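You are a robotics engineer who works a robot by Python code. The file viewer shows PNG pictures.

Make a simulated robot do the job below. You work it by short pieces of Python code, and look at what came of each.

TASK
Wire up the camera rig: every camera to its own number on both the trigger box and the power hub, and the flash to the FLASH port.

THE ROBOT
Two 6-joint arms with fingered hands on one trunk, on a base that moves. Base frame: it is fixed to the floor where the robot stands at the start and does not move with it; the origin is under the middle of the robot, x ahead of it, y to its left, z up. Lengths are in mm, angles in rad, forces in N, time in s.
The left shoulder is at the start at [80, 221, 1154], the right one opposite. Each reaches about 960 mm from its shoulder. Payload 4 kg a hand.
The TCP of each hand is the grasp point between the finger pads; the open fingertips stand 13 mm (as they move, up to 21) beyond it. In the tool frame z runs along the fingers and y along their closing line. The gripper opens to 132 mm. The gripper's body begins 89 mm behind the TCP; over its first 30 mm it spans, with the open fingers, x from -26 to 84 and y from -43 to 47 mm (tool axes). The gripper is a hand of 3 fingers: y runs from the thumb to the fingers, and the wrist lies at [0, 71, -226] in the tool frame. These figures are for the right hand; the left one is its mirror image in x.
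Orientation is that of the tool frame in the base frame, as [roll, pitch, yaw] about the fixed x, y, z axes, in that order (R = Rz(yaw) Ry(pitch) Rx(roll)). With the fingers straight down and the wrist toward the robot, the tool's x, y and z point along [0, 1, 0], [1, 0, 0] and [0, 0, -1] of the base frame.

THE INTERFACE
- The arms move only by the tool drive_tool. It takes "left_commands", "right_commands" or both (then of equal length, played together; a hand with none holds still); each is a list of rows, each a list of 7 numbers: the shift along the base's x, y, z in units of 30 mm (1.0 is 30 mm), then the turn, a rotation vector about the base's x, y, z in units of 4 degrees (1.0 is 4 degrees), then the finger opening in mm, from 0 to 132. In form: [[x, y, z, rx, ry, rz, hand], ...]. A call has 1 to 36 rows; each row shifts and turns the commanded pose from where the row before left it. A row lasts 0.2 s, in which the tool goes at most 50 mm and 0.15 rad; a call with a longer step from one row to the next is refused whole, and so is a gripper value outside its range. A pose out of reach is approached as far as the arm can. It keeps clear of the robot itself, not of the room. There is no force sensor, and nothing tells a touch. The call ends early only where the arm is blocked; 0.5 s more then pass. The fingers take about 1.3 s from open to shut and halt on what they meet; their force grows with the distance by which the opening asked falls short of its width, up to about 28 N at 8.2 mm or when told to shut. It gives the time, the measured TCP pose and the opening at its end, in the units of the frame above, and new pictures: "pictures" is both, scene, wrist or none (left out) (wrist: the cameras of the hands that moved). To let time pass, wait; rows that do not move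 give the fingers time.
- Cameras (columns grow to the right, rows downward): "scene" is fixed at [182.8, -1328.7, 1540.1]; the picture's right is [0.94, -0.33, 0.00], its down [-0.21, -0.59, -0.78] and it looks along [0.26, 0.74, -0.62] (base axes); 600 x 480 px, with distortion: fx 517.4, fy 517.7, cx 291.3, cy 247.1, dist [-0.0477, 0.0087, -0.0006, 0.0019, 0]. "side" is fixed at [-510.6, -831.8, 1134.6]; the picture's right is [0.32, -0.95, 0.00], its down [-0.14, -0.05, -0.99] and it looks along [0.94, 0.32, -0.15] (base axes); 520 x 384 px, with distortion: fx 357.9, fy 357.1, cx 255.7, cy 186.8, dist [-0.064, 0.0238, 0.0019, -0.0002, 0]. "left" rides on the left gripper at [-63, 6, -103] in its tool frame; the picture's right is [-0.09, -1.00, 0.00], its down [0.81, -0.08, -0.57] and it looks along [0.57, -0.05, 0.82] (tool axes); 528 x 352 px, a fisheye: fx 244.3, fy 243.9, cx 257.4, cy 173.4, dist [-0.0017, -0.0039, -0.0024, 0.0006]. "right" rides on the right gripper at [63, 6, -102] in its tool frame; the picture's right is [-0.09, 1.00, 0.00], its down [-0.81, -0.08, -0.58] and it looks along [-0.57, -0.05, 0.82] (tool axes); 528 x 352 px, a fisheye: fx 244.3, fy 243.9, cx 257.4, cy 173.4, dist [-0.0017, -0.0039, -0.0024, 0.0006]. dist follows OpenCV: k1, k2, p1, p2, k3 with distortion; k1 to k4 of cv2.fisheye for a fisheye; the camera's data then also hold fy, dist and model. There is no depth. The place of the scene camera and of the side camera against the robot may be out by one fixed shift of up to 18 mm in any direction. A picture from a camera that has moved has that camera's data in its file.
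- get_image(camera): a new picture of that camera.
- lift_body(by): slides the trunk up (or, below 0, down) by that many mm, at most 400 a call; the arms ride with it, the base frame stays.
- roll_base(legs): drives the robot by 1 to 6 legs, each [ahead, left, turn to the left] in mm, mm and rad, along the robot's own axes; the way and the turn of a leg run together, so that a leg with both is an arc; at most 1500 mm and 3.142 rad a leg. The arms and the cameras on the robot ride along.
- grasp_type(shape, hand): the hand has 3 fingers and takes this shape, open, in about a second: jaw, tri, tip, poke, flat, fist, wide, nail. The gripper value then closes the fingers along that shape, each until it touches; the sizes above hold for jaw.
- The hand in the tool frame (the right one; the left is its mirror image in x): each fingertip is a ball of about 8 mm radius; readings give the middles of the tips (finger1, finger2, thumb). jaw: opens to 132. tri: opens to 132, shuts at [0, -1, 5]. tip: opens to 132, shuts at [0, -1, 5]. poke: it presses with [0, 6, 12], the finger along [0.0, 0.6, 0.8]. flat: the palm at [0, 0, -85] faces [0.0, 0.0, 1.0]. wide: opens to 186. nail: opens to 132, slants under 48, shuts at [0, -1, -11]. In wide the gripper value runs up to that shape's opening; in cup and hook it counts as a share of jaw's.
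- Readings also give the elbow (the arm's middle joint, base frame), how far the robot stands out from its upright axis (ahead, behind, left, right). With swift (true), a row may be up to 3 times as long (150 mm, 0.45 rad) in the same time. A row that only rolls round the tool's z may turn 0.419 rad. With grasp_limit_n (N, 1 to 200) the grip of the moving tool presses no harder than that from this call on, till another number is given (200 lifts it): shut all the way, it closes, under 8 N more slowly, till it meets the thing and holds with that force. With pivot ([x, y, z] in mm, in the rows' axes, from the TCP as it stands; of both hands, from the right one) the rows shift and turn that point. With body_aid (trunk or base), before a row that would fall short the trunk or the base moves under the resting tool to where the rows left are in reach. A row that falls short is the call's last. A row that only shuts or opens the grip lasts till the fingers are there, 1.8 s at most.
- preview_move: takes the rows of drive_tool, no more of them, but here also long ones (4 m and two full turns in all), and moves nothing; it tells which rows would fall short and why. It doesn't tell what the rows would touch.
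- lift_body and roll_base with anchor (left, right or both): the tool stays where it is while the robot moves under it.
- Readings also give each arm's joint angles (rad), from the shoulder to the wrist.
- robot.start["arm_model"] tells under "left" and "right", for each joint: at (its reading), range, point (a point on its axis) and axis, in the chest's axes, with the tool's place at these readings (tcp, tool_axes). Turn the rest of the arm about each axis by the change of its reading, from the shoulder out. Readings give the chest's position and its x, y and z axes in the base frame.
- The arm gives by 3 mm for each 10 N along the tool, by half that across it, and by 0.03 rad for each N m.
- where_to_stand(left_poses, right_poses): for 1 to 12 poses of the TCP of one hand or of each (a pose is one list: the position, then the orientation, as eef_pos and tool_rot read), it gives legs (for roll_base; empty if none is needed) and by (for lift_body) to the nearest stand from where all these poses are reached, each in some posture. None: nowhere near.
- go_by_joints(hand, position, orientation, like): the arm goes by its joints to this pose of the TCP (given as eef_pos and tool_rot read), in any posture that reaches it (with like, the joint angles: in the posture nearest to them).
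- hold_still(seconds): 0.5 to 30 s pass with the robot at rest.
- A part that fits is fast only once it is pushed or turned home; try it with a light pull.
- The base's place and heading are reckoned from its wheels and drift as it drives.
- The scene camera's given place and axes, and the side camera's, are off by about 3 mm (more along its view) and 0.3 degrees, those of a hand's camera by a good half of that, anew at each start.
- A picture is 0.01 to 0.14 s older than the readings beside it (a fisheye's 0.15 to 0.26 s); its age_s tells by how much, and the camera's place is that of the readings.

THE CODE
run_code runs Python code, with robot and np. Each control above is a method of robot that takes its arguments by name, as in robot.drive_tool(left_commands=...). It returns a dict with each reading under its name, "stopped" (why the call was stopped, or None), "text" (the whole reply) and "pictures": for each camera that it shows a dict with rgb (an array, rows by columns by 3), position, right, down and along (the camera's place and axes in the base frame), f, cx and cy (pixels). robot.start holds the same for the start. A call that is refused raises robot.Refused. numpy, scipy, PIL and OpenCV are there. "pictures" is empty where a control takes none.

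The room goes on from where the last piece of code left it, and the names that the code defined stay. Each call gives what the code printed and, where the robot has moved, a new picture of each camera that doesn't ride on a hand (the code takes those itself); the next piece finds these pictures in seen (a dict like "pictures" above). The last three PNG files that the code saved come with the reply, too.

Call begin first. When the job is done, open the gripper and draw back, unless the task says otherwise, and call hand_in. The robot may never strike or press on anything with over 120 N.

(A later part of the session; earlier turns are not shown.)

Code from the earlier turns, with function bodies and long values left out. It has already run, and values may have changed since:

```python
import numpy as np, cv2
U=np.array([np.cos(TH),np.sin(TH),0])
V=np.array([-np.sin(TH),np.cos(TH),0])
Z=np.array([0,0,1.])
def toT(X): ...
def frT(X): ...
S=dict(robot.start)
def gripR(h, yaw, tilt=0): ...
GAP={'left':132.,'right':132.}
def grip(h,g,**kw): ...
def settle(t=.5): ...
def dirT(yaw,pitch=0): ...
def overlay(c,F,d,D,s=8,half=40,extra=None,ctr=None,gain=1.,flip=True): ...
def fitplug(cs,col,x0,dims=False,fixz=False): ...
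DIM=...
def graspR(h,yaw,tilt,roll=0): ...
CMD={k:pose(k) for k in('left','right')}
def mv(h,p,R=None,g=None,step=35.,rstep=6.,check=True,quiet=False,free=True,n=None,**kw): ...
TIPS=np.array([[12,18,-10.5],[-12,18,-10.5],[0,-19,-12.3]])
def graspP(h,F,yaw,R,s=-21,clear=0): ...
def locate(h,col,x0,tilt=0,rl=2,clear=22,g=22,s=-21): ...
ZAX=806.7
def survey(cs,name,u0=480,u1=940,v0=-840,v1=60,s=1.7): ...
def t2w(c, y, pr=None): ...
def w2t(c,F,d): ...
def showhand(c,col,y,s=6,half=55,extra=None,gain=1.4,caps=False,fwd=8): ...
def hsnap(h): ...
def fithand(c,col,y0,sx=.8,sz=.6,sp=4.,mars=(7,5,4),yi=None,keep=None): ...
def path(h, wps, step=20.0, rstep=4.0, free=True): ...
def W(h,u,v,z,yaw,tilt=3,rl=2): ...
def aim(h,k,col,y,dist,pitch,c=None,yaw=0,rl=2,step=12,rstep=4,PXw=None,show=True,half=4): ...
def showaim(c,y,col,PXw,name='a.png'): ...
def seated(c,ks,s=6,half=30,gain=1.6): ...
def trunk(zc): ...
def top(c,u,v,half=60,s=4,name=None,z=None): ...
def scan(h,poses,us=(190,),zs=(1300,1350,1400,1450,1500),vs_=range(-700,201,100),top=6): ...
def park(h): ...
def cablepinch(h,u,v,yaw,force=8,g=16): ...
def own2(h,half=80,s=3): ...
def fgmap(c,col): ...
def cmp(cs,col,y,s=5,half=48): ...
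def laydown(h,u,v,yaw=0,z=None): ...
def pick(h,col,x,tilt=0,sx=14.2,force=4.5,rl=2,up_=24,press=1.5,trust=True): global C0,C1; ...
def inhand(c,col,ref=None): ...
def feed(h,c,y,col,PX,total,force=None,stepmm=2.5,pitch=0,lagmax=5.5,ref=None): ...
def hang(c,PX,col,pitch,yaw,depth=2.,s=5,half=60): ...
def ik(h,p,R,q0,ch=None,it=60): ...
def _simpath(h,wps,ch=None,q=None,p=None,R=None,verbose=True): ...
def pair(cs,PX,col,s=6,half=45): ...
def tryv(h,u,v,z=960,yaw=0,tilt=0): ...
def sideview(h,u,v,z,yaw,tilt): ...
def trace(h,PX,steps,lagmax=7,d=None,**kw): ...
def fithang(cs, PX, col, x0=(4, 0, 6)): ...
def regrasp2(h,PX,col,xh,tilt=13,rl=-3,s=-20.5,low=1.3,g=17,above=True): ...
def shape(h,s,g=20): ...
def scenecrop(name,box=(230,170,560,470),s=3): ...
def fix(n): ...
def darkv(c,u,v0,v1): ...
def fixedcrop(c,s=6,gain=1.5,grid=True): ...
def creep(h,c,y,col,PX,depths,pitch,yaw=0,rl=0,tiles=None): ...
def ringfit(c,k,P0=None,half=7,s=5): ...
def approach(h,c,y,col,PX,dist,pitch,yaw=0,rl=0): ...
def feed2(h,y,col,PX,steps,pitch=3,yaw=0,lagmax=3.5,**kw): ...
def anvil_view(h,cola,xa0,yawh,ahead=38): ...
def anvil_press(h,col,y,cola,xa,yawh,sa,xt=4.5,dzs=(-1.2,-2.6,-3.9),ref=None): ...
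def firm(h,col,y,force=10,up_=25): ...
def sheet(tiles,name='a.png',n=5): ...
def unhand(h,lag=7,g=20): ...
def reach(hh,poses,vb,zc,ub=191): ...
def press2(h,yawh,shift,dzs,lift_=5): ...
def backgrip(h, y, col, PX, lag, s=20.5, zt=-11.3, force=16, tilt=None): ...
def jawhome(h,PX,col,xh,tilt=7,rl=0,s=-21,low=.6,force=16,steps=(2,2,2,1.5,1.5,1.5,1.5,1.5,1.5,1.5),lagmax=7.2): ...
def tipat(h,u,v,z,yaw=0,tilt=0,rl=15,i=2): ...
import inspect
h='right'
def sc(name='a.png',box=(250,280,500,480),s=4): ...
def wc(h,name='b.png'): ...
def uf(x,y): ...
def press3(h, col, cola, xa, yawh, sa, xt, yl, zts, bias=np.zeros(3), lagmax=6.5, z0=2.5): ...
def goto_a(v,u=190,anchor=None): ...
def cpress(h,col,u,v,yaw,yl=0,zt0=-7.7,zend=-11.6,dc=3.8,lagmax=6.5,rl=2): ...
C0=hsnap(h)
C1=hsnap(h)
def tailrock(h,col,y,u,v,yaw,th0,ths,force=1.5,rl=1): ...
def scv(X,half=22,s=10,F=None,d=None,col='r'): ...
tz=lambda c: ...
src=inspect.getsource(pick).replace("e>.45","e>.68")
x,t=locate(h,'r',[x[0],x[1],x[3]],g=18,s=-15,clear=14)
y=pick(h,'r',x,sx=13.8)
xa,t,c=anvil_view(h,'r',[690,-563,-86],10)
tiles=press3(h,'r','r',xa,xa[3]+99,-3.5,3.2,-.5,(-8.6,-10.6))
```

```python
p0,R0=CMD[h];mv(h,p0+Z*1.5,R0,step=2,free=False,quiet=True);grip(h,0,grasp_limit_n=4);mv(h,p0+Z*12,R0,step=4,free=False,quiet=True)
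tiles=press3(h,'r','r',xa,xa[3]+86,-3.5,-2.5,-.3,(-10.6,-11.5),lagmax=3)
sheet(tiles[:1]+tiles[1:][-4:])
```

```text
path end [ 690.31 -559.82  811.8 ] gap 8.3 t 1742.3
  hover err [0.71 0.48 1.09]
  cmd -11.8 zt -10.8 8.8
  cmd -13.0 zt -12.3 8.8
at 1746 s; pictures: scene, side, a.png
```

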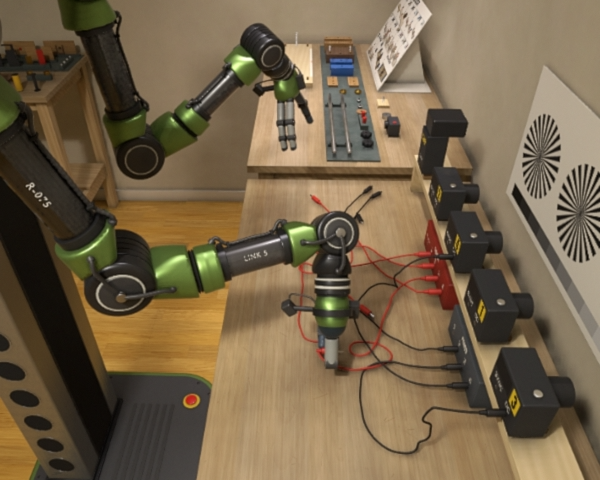

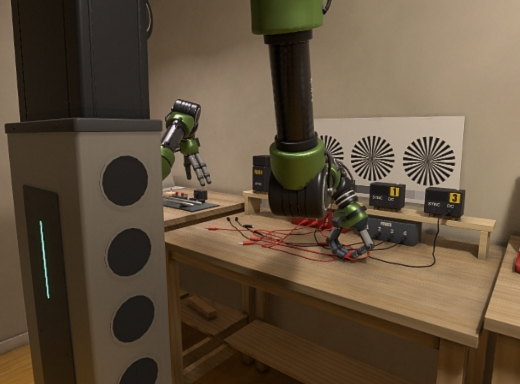

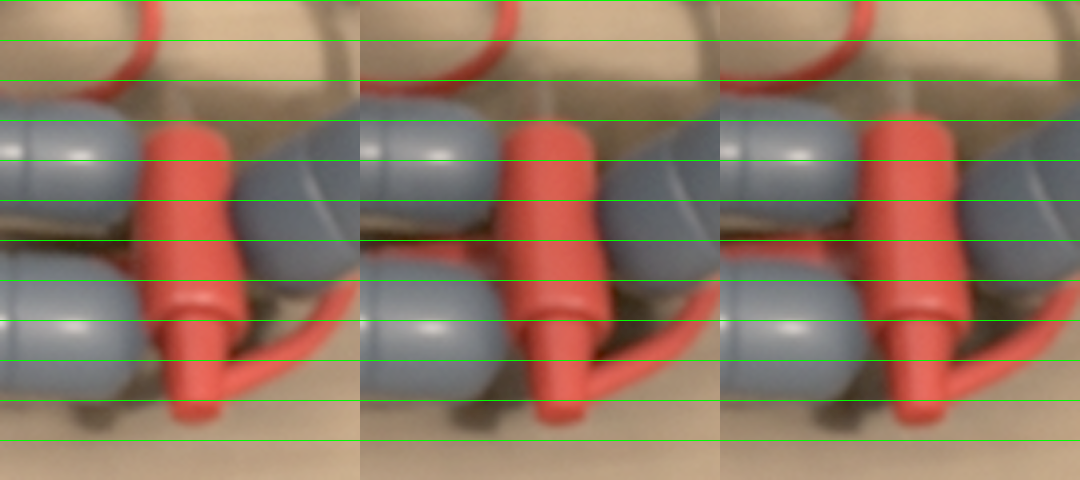

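```python
p0,R0=CMD[h];mv(h,p0+Z*1,R0,step=2,free=False,quiet=True)
grip(h,0,grasp_limit_n=4);grip(h,0,grasp_limit_n=10)
mv(h,p0+Z*25,R0,step=6,quiet=True);mv(h,frT([735,-630,860]),graspR(h,0,0,0),step=10,quiet=True);settle();c=hsnap(h)
y,e=fithand(c,'r',[-12.8,0,-11.5,0,3],sx=.4,sz=1,sp=5);print(y,e,S[h+'_finger_gap'],S[h+'_fingertips']);F,d=t2w(c,y)
sheet([showhand(c,'r',y,s=4,half=60),fixedcrop(c,s=4),cv2.resize(scv(F-d*10),(480,480))])
```

```text
[-13.53  -0.95 -11.64  -2.56  -0.83] 0.3604410807382154 8.6 [[12.2, 12.1, -11.0], [-12.2, 9.7, -10.9], [0.0, -13.6, -13.0]]
at 1754 s; pictures: scene, side, a.png
```

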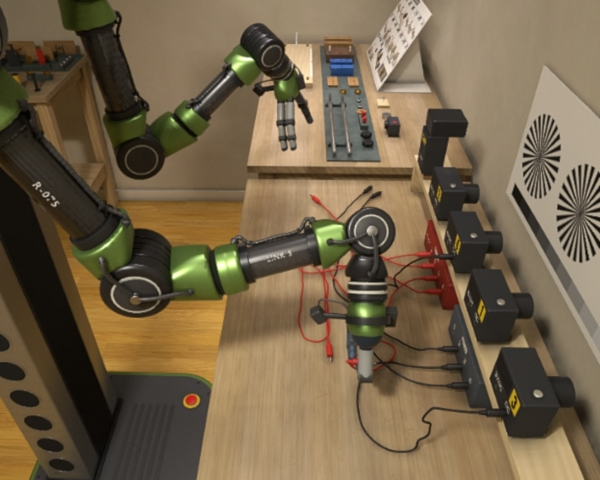

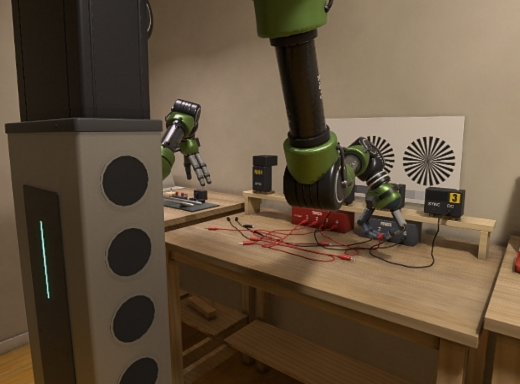

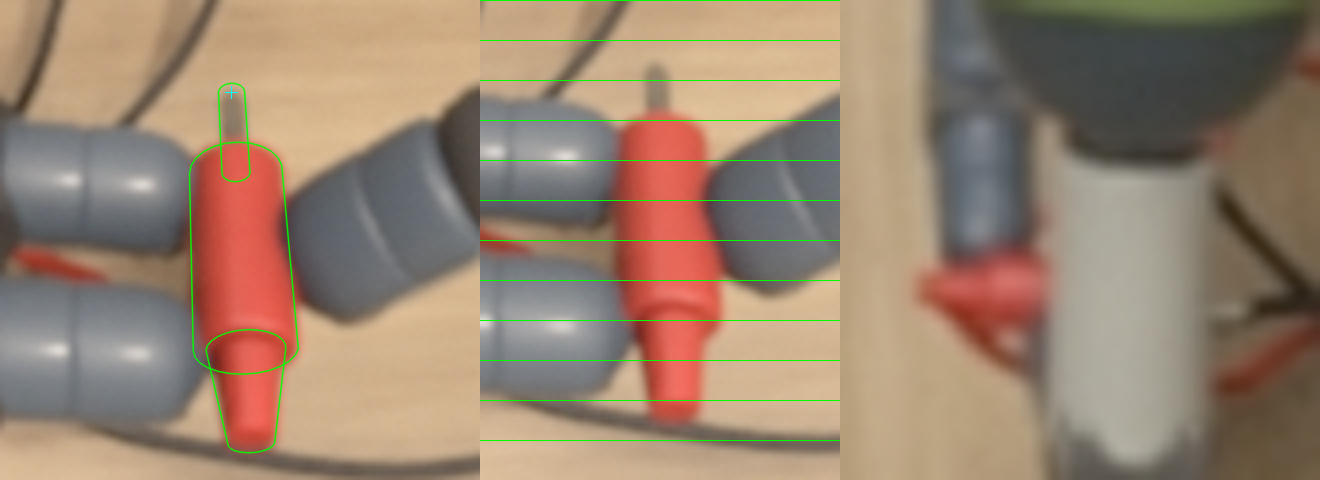

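```python
y=np.array([-13.4,-.95,-11.3,-2.5,2.]);REF=(c,y)
path(h,[W(h,790,-670,900,0,3,0),W(h,835,-705,920,2,3,0)],step=10);settle();c=hsnap(h);t0=fixedcrop(c,s=4)
c,PX=aim(h,'S3','r',y,28,1,rl=0,half=8)
showaim(c,y,'r',PX);s_=sc('b.png',box=(270,260,520,480),s=3)
```

```text
path end [ 835.47 -705.56  920.4 ] gap 8.6 t 1757.4
port S3 [ 921.68 -717.97  927.84] score 0.89 shift [-1.05  2.01 -0.66]
  tip to port: along 27.3, left 1.5, up -0.8 gap 8.6
at 1760 s; pictures: scene, side, a.png, b.png
```

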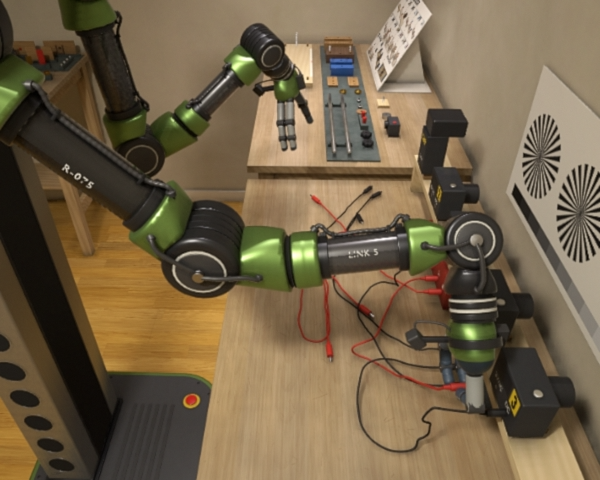

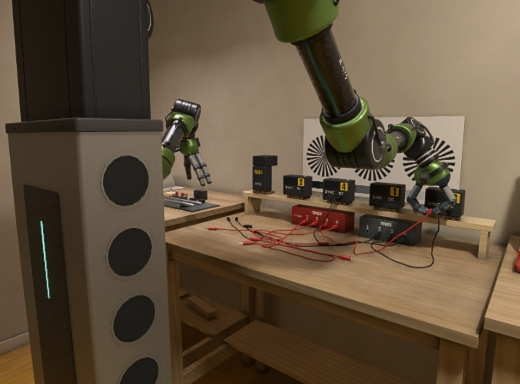

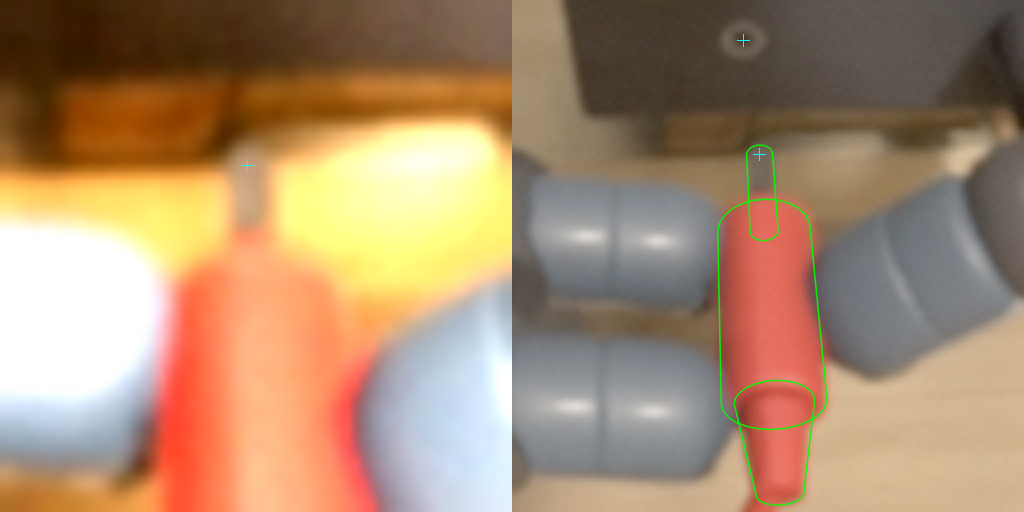

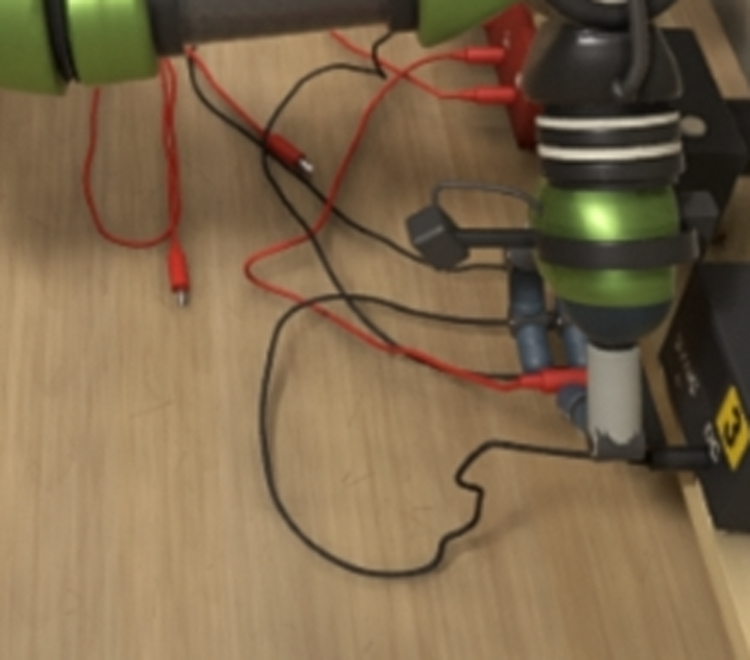

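```python
c,PX=aim(h,'S3','r',y,16,1,c=c,rl=0,PXw=PX,step=6)
P1_=PX
c,PX=aim(h,'S3','r',y,8,1,c=c,rl=0,PXw=PX,step=4,half=3)
showaim(c,y,'r',PX)
```

```text
port S3 [ 921.06 -717.35  927.92] score 0.81 shift [-1.03  1.42 -0.58]
  tip to port: along 15.8, left 0.1, up -0.1 gap 8.6
port S3 [ 920.45 -718.28  927.96] score 0.80 shift [-1.02 -0.36 -0.54]
  tip to port: along 7.1, left -0.2, up 0.6 gap 8.6
at 1762 s; pictures: scene, side, a.png
```

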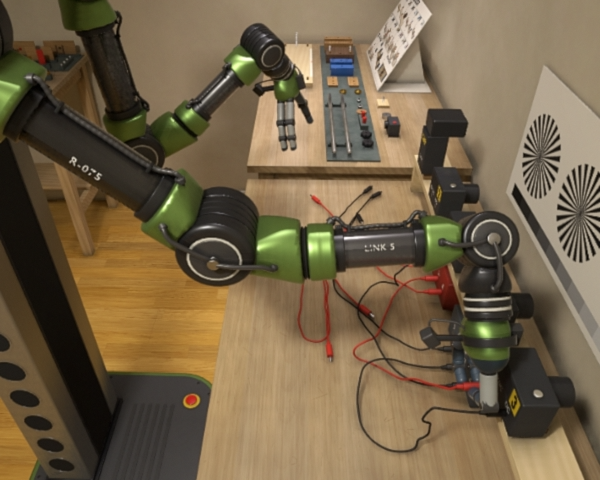

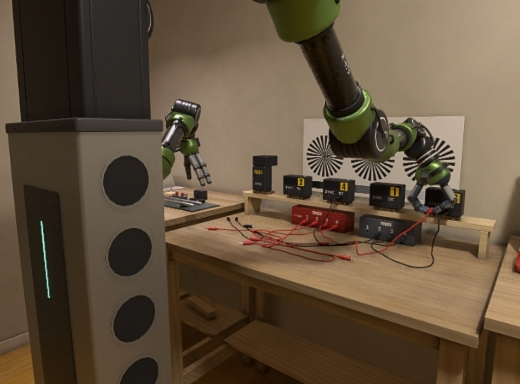

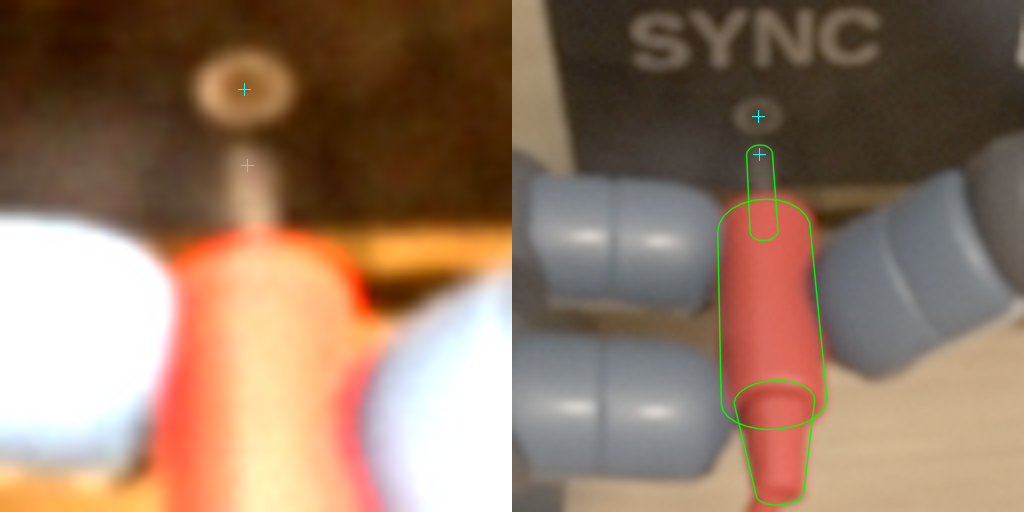

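```python
y[1]-=.25
PX=frT([920.2,-717.9,928.4])
c,t0=approach(h,c,y,'r',PX,2.5,1)
c,tiles=feed2(h,y,'r',PX,[2,2,2,2,2,2],pitch=0,lagmax=2.8)
sheet([t0]+tiles,n=4)
```

```text
tip-port [-0.4  0.5 -0.3] lag [ 0.1 -0.4  0.4] gap 8.6
  tip-port [0.6 0.4 1.1] lag [ 1.1 -0.3 -1. ] gap 8.6
  tip-port [2.6 0.1 0.3] lag [ 1.1 -0.  -0.2] gap 8.6
  tip-port [ 4.8 -1.   0.3] lag [ 0.9  1.  -0.3] gap 8.4
  tip-port [ 5.9 -1.  -0.1] lag [1.8 1.  0.2] gap 8.4
  tip-port [9.  0.3 0.8] lag [ 0.7 -0.2 -0.7] gap 8.4
at 1772 s; pictures: scene, side, a.png
```

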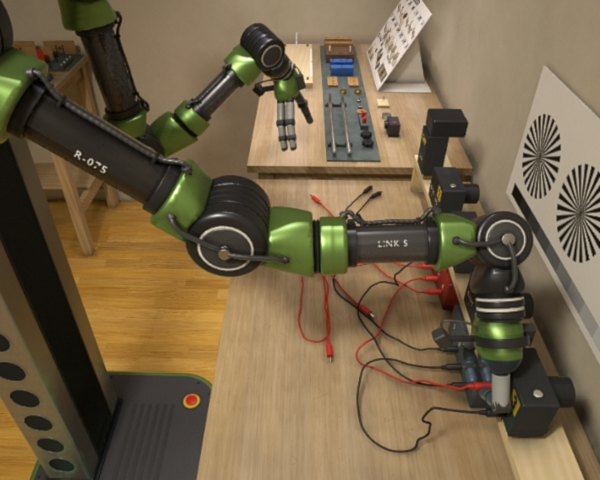

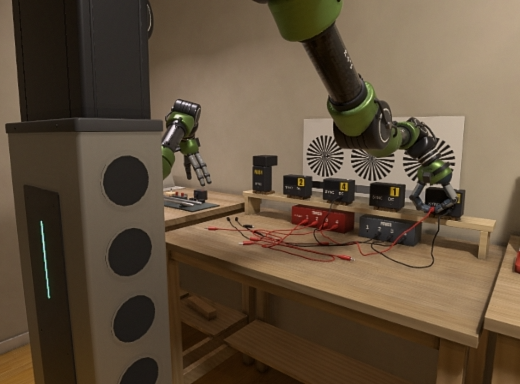

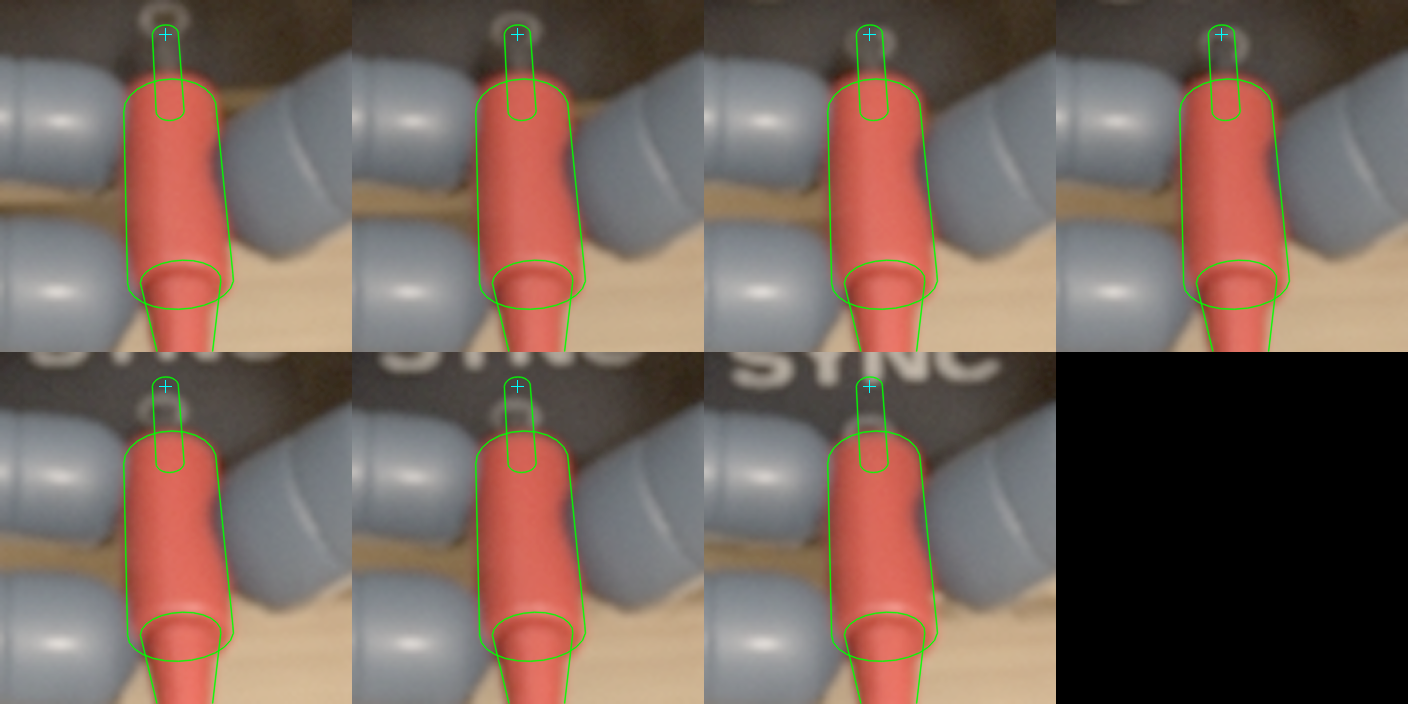

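```python
def finish(h,PX,col,dep,lag=1,tilt=5,rl=0,force=16):
    p,R=CMD[h]
    if lag>1.2: mv(h,p-U*(lag-.8),R,step=2,free=False,quiet=True,check=False)
    grip(h,20,grasp_limit_n=200)
    p,R=CMD[h];path(h,[(p-U*4+Z*14,R),(p-U*25+Z*38,R)],step=10);settle();c1=hsnap(h)
    shape(h,'jaw');c2=hsnap(h)
    xh,(F,d)=fithang([c1,c2],PX,col,x0=(dep,0,3))
    return xh,overlay(c2,F,d,DIM[col],s=5,half=44,gain=1.7,extra=[PX])
xh,t=finish(h,PX,'r',9);sheet([t])
```

```text
path end [ 877.53 -717.42  952.6 ] gap 20.0 t 1774.5
hang depth,yaw,pitch,dv,dz [10.12 -0.26 23.1  -0.81 -0.61] 0.35
at 1778 s; pictures: scene, side, a.png
```

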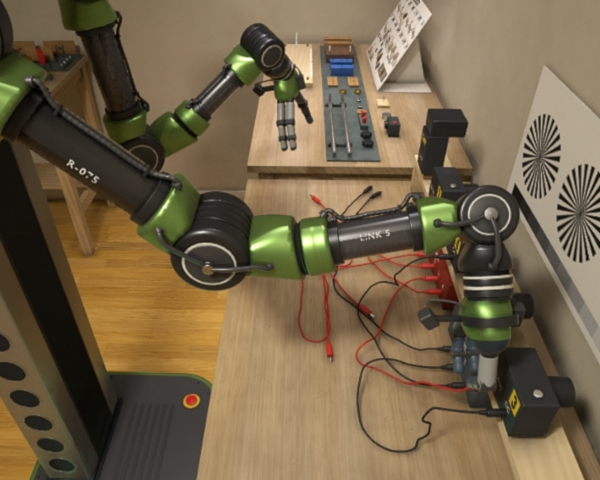

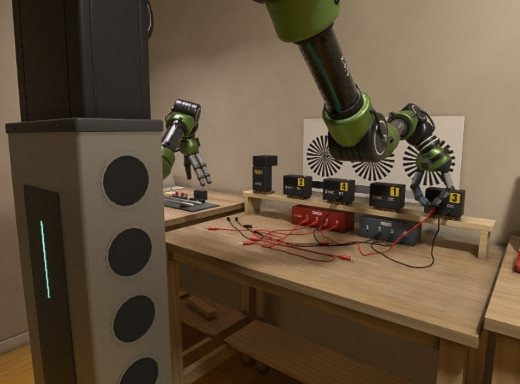

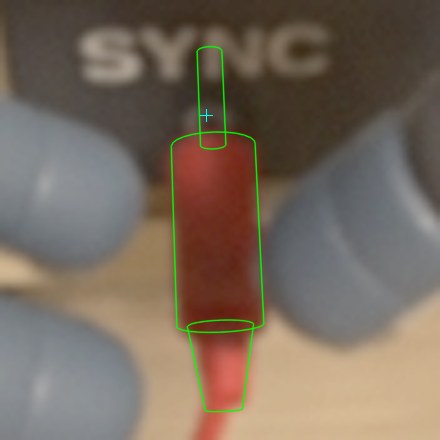

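```python
p,R=CMD[h];mv(h,p-U*25+Z*25+V*15,R,quiet=True);settle()
c=hsnap(h);ts=[]
for pit in (5,):
    d=dirT(0,pit);F=PX-d*5
    ts+=[overlay(c,F,d,DIM['r'],s=5,half=44,gain=1.7,extra=[PX]),scv(PX-U*20)]
sheet(ts)
```

```text
at 1780 s; pictures: scene, side, a.png
```

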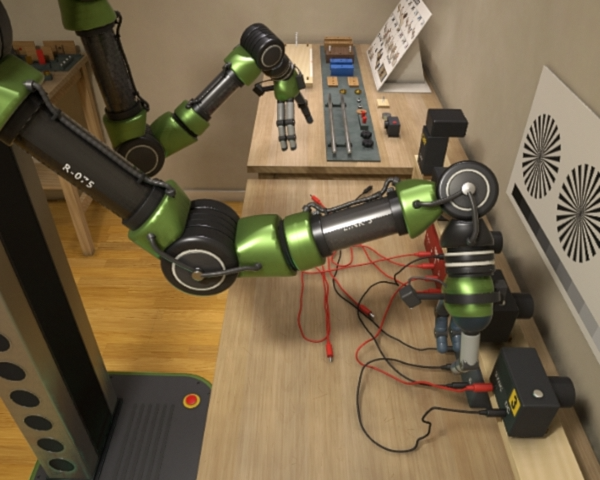

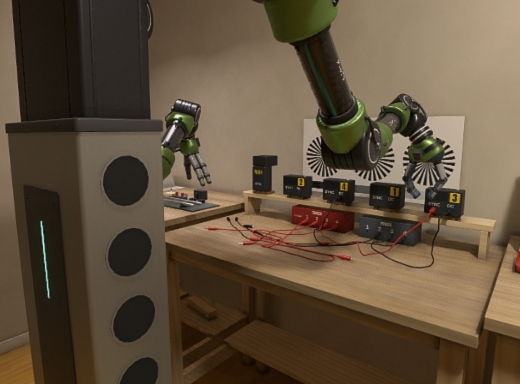

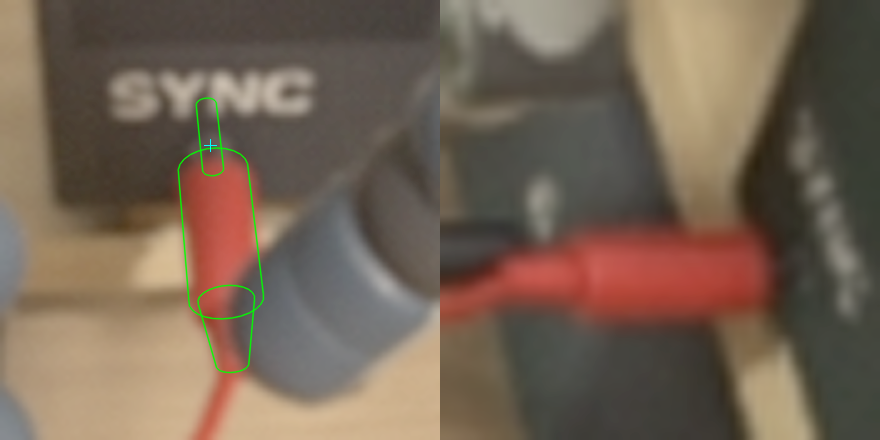

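```python
lag,tiles=jawhome(h,PX,'r',[8,0,4],tilt=5,steps=(2,2,2,1.5,1.5,1.5,1.5,1.5,1.5,1.5));sheet(tiles)
```

```text
path end [ 893.34 -717.14  930.8 ] gap 19.9 t 1782.0
  regrasp err [0.01 0.62 0.5 ] cmd-pose [ 0.1   0.74 -1.26]
  gap 7.0 [[12.8, 11.4, 4.8], [-12.0, 11.0, 5.0], [-0.6, -11.3, 3.8]]
  cmd -25.2 tcp -27.4 lag [ 2.1  0.3 -1.1] gap 6.7
  cmd -23.2 tcp -26.9 lag [ 3.7  0.6 -1.1] gap 6.7
  cmd -21.2 tcp -25.0 lag [ 3.8  1.7 -0.5] gap 7.0
  cmd -19.7 tcp -23.2 lag [ 3.5  2.  -0.8] gap 7.0
  cmd -18.2 tcp -24.2 lag [ 6.   1.9 -0.7] gap 7.0
  cmd -16.7 tcp -22.8 lag [ 6.   1.5 -1.2] gap 7.0
  cmd -15.2 tcp -19.3 lag [ 4.1  1.5 -0.6] gap 7.0
  cmd -13.7 tcp -19.0 lag [ 5.3  1.5 -0.6] gap 7.0
  cmd -12.2 tcp -18.7 lag [ 6.5  1.8 -0.7] gap 7.0
  cmd -10.7 tcp -18.2 lag [7.4 1.8 0.5] gap 7.1
  gap 7.1 [[11.4, 10.4, 4.8], [-12.0, 11.0, 5.0], [-0.6, -11.3, 3.8]]
at 1794 s; pictures: scene, side, a.png
```

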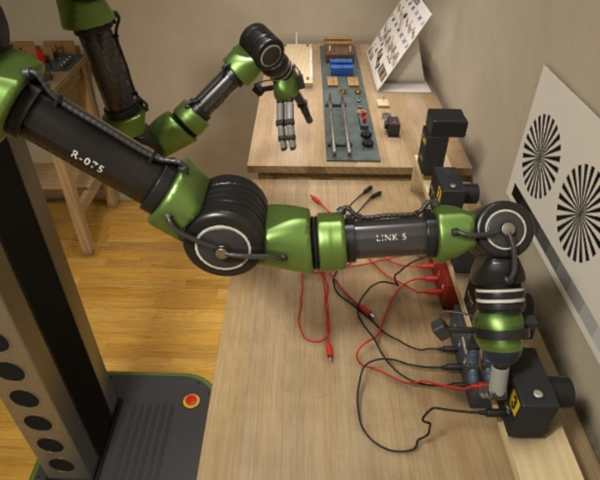

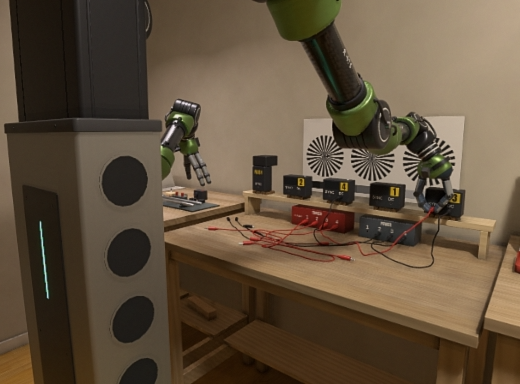

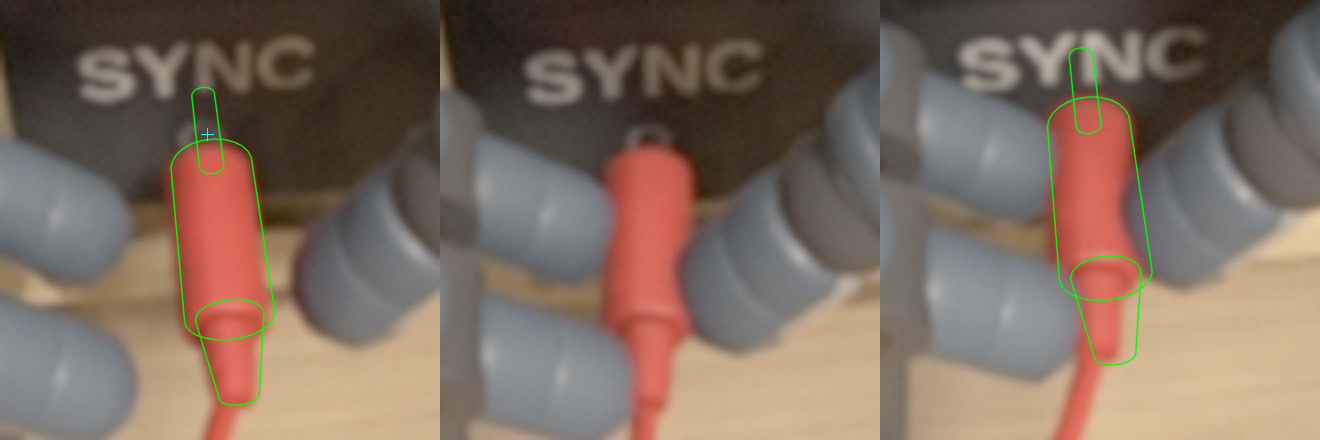

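```python
unhand(h);settle();c=hsnap(h);t=seated(c,['S3','D3'])
mv(h,frT([800,-660,965]),gripR(h,0,8),quiet=True);t.append(cv2.resize(scv(PX-U*20-V*20,half=30,s=6),(360,360)));shape(h,'nail',132)
mv(h,frT([740,-620,930]),gripR(h,0,5),quiet=True)
r=goto_a(-230,170)
cs=[]
tryv(h,770,-470,900,0,0);tryv(h,780,-370,900,0,0);tryv(h,690,-540,900,0,0);tryv(h,680,-400,900,0,0)
mv(h,frT([650,-600,960]),gripR(h,20,15),quiet=True)
tryv('left',780,-30,900,0,0);tryv('left',770,-130,890,0,0);tryv('left',680,-50,900,0,0);tryv('left',690,-200,860,-30,0)
survey(cs,'a.png',u0=560,u1=930,v0=-680,v1=60,s=2.2);sheet(t,'b.png')
```

```text
path end [ 871.72 -715.33  971.2 ] gap 20.4 t 1799.2
base None [ 168.32 -230.95] 0.4318856113950239 [ 738.45 -423.57  930.9 ] [624.51 169.46 989.3 ] 1399.8
right 680 -400 unreachable right margin 0.00 err 0.013 q [-0.27  0.21  1.72 -0.76 -2.01 -1.61]
at 1822 s; pictures: scene, side, a.png, b.png
```

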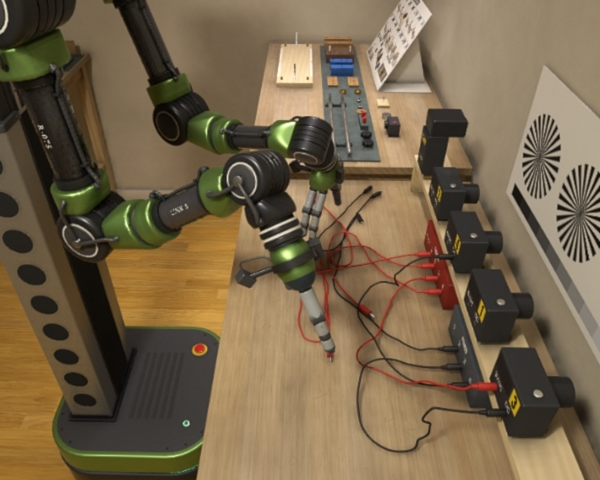

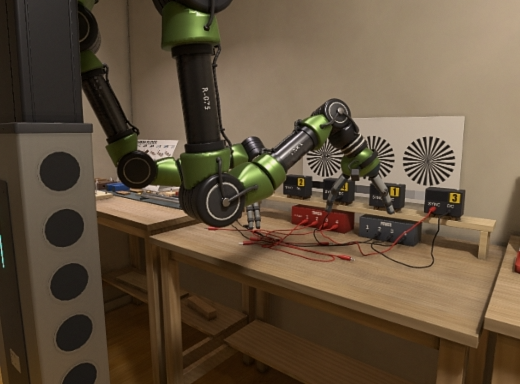

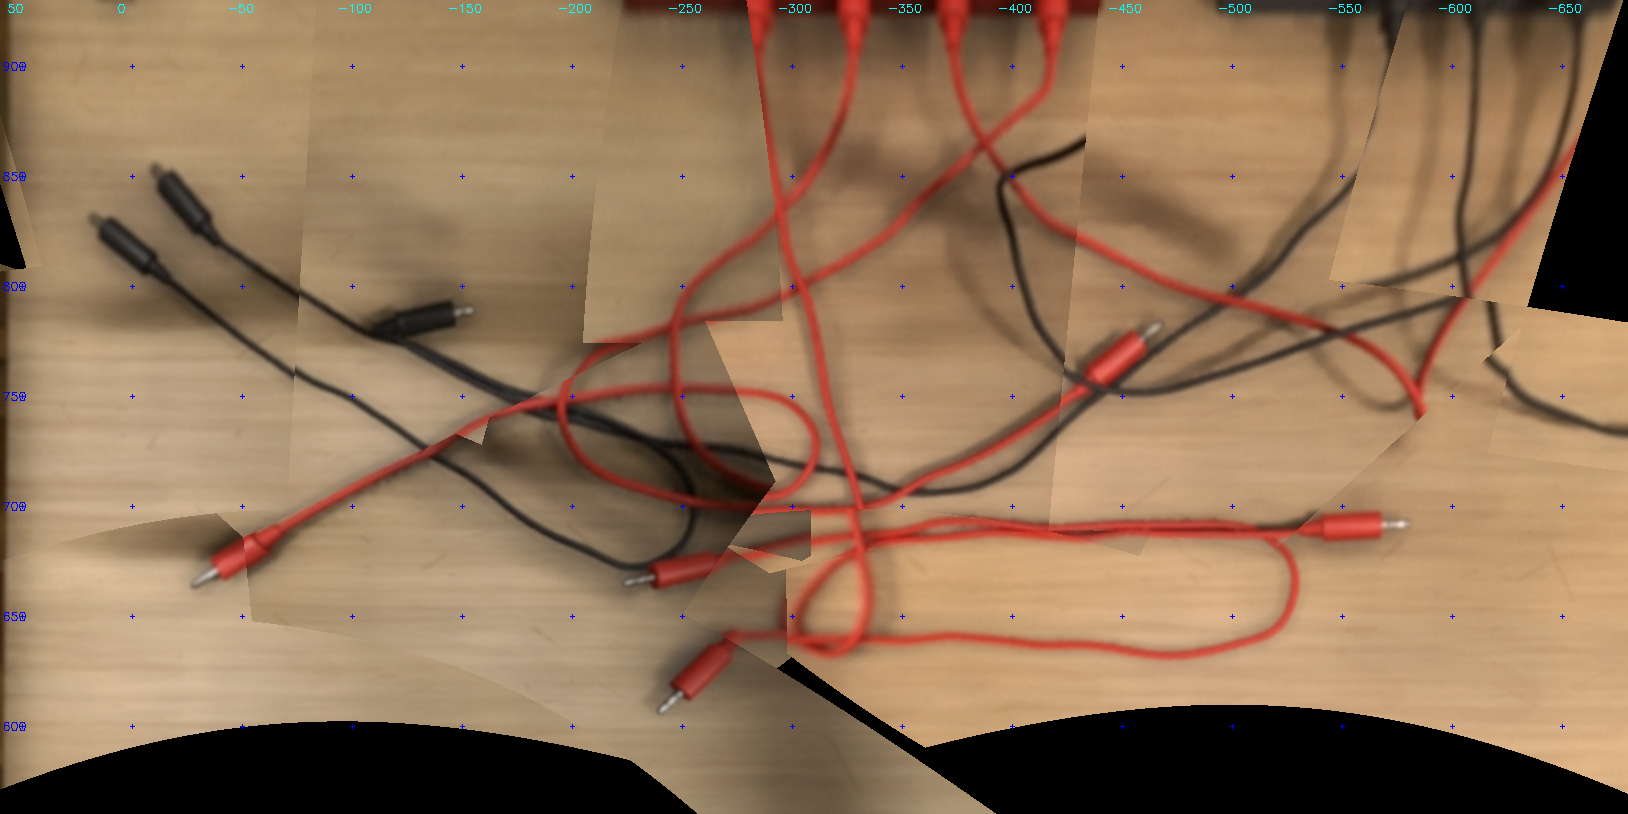

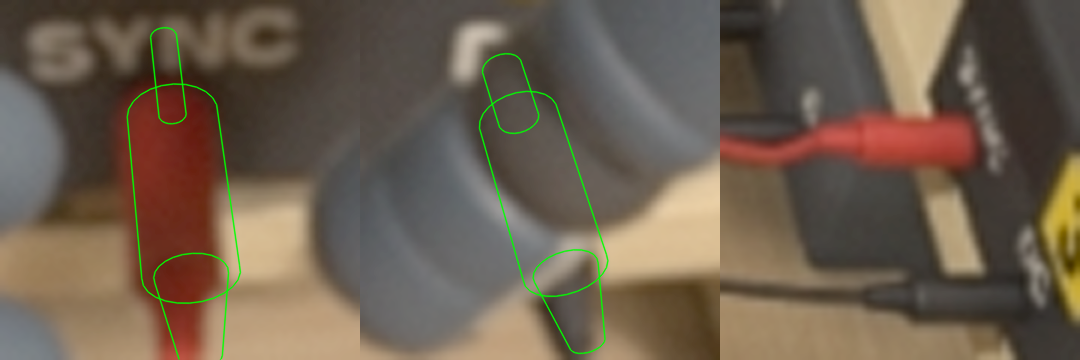

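```python
park('left')
for vb in (-230,-150,-100,-50,0):
    print(vb,reach('right',[(767,-447,800,-52,0,2),(767,-447,830,-52,0,2),(691,-562,808,10,0,1),(900,-376,918,0,3,0)],vb,1400,170))
print('edge anvil')
for vb,ub in ((-300,170),(-300,120),(-400,170),(-400,100)):
    print(vb,ub,reach('right',[(488,-300,797,90,0,-12),(488,-300,830,90,0,0)],vb,1400,ub),reach('right',[(488,-300,797,90,0,-12)],vb,1300,ub))
```

```text
-230 [0.01, -1, 0.52, 0.36]
-150 [0.06, -1, 0.64, 0.39]
-100 [0.12, 0.03, 0.71, 0.43]
-50 [0.19, 0.09, 0.78, 0.49]
0 [0.28, 0.17, 0.79, 0.55]
edge anvil
-300 170 [0.63, 0.53] [0.35]
-300 120 [0.69, 0.61] [0.41]
-400 170 [0.66, 0.58] [0.5]
-400 100 [0.82, 0.67] [0.62]
at 1826 s; pictures: scene, side
```

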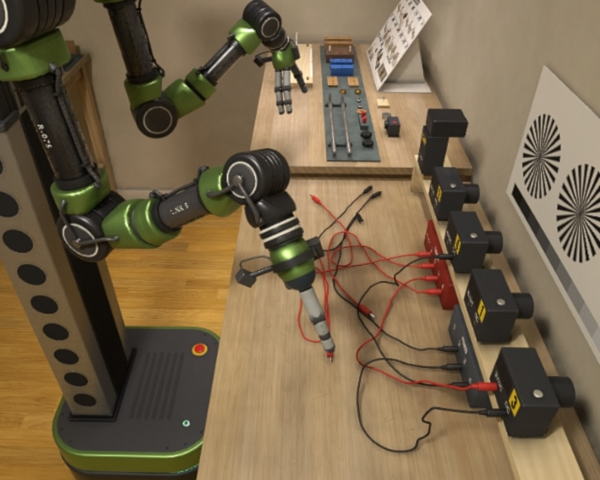

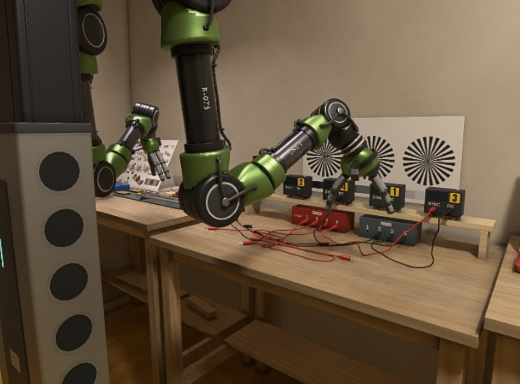

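```python
r=goto_a(-40,170)
mv(h,frT([765,-445,900]),gripR(h,-25,3),g=60,quiet=True);settle();ca=hsnap(h)
mv(h,frT([800,-470,865]),gripR(h,-48,0),quiet=True);settle();cb=hsnap(h)
sheet([top(ca,770,-440,half=70,s=5),top(cb,770,-440,half=70,s=5)]);c=wc(h)
```

```text
base None [171.14 -43.47] 0.2599982728557768 [ 651.04 -412.73  960.6 ] [621.23 356.68 988.7 ] 1399.2
at 1834 s; pictures: scene, side, a.png, b.png
```

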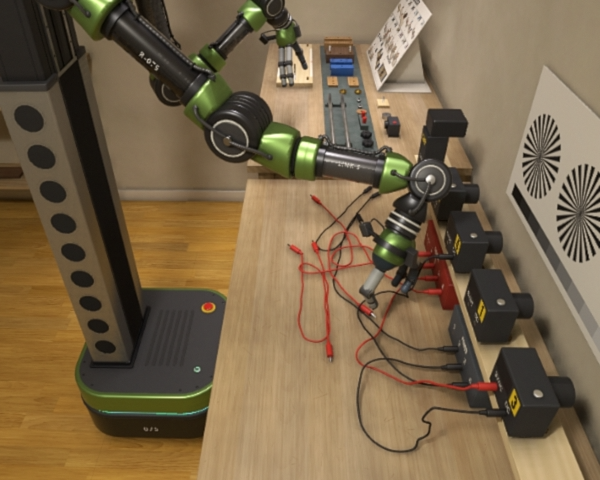

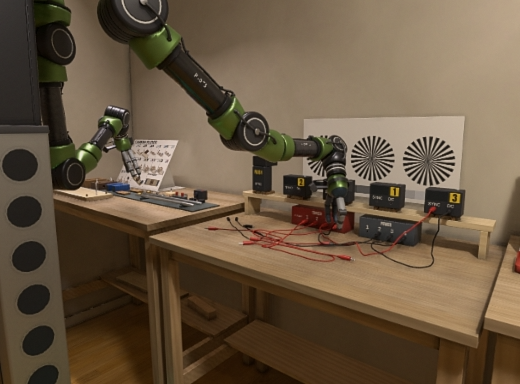

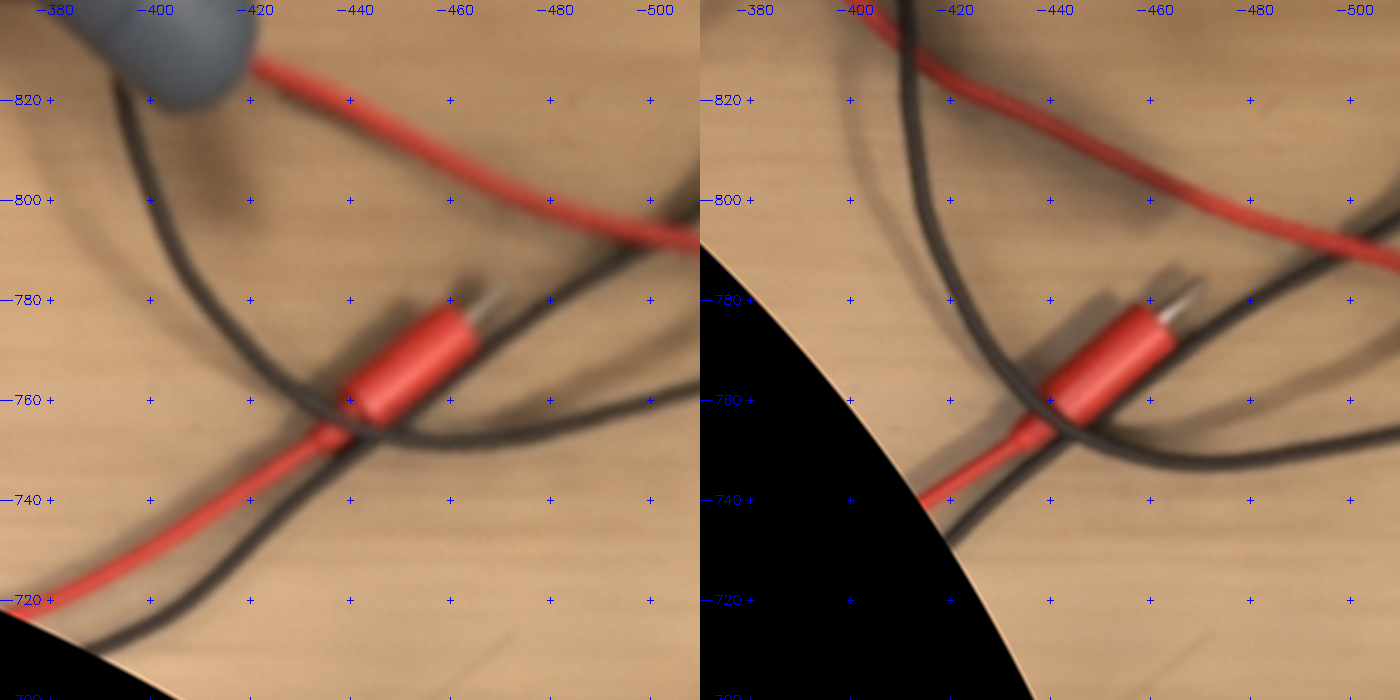

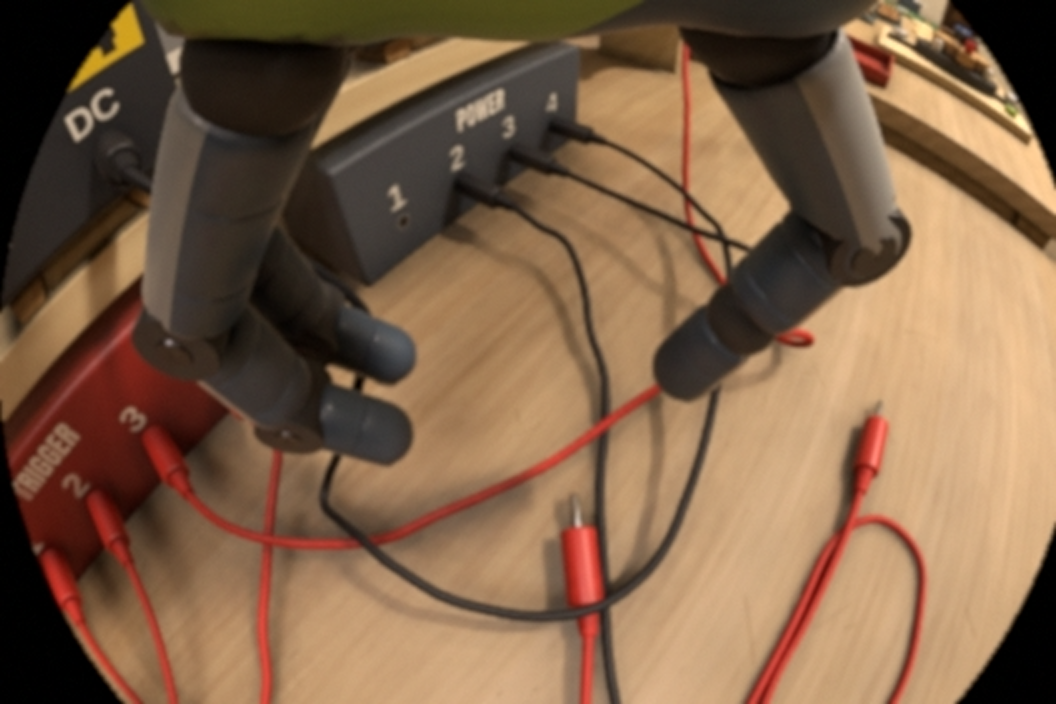

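```python
mv(h,frT([770,-455,865]),gripR(h,-50,0),g=18,quiet=True)
if S[h+'_finger_gap']>21: grip(h,18)
x,t=locate(h,'r',[775,-462,-52],g=18,s=-4,clear=24)
c=hsnap(h);im=top(c,765,-445,half=60,s=4)
R=graspR(h,x[3],0,2)
for s__,col_ in ((-6,(0,255,255)),(-14.2,(0,255,0))):
    p=graspP(h,frT(x[:3]),x[3],R,s=s__)
    for tp in TIPS:
        q=toT(p+R@tp);cv2.circle(im,(int((-445+60-q[1])*4),int((765+60-q[0])*4)),32,col_,1)
sheet([cv2.resize(t,(480,480)),im])
```

```text
plug [ 776.45 -460.2   806.74  -48.88   -0.16] 0.55
at 1837 s; pictures: scene, side, a.png
```

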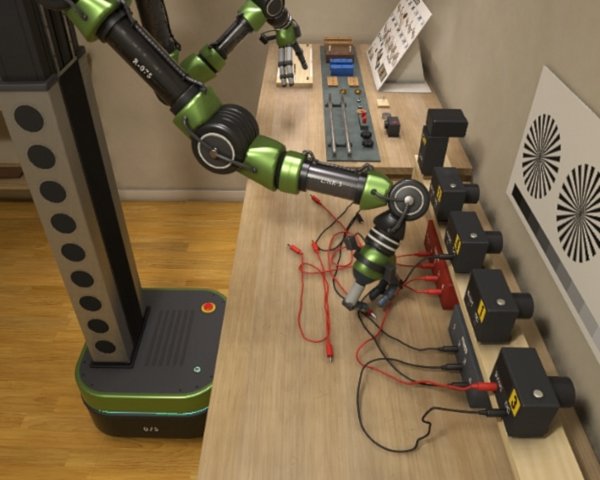

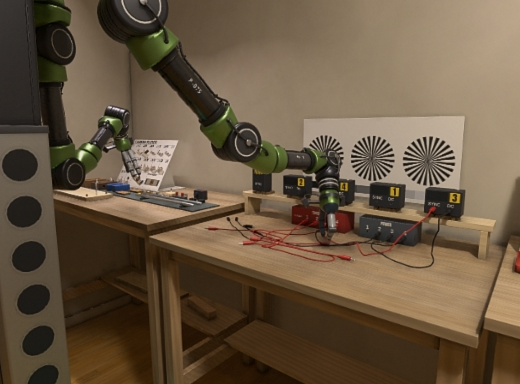

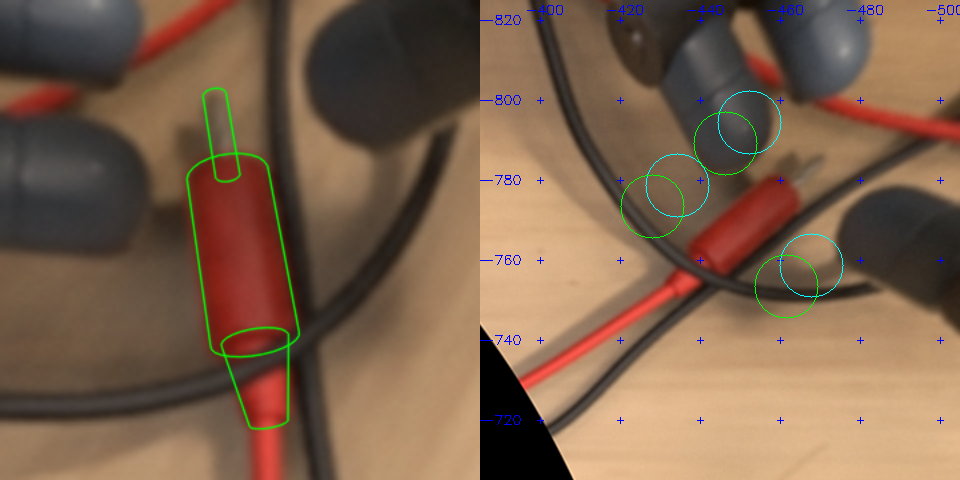

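```python
x=np.array([776.3,-460.5,ZAX,-51.3,0]);F=frT(x[:3]);R=graspR(h,x[3],0,2.5)
G=lambda s,cl:(graspP(h,F,x[3],R,s=s,clear=cl),R)
path(h,[G(-4,14),G(-4,2.5),G(-14.5,1.5),G(-14.5,-1.5)],step=4,free=False);settle()
C0=hsnap(h);x0,(F_,d_,D),e=fitplug([C0],'r',[x[0],x[1],C0['tcp'][2]+7.7,x[3],0],fixz=True);y0=w2t(C0,F_,d_);print(y0,e,toT(C0['tcp']),S[h+'_fingertips'])
sheet([showhand(C0,'r',y0,s=3,half=80),fixedcrop(C0,s=4)])
```

```text
path end [ 770.49 -449.98  797.7 ] gap 18.3 t 1839.5
[-13.61  -0.9   -7.81   1.68   0.52] 0.5181917860254712 [ 769.57 -449.64  798.28] [[12.3, 16.4, -11.9], [-12.1, 17.1, -11.0], [0.0, -16.8, -11.9]]
at 1840 s; pictures: scene, side, a.png
```

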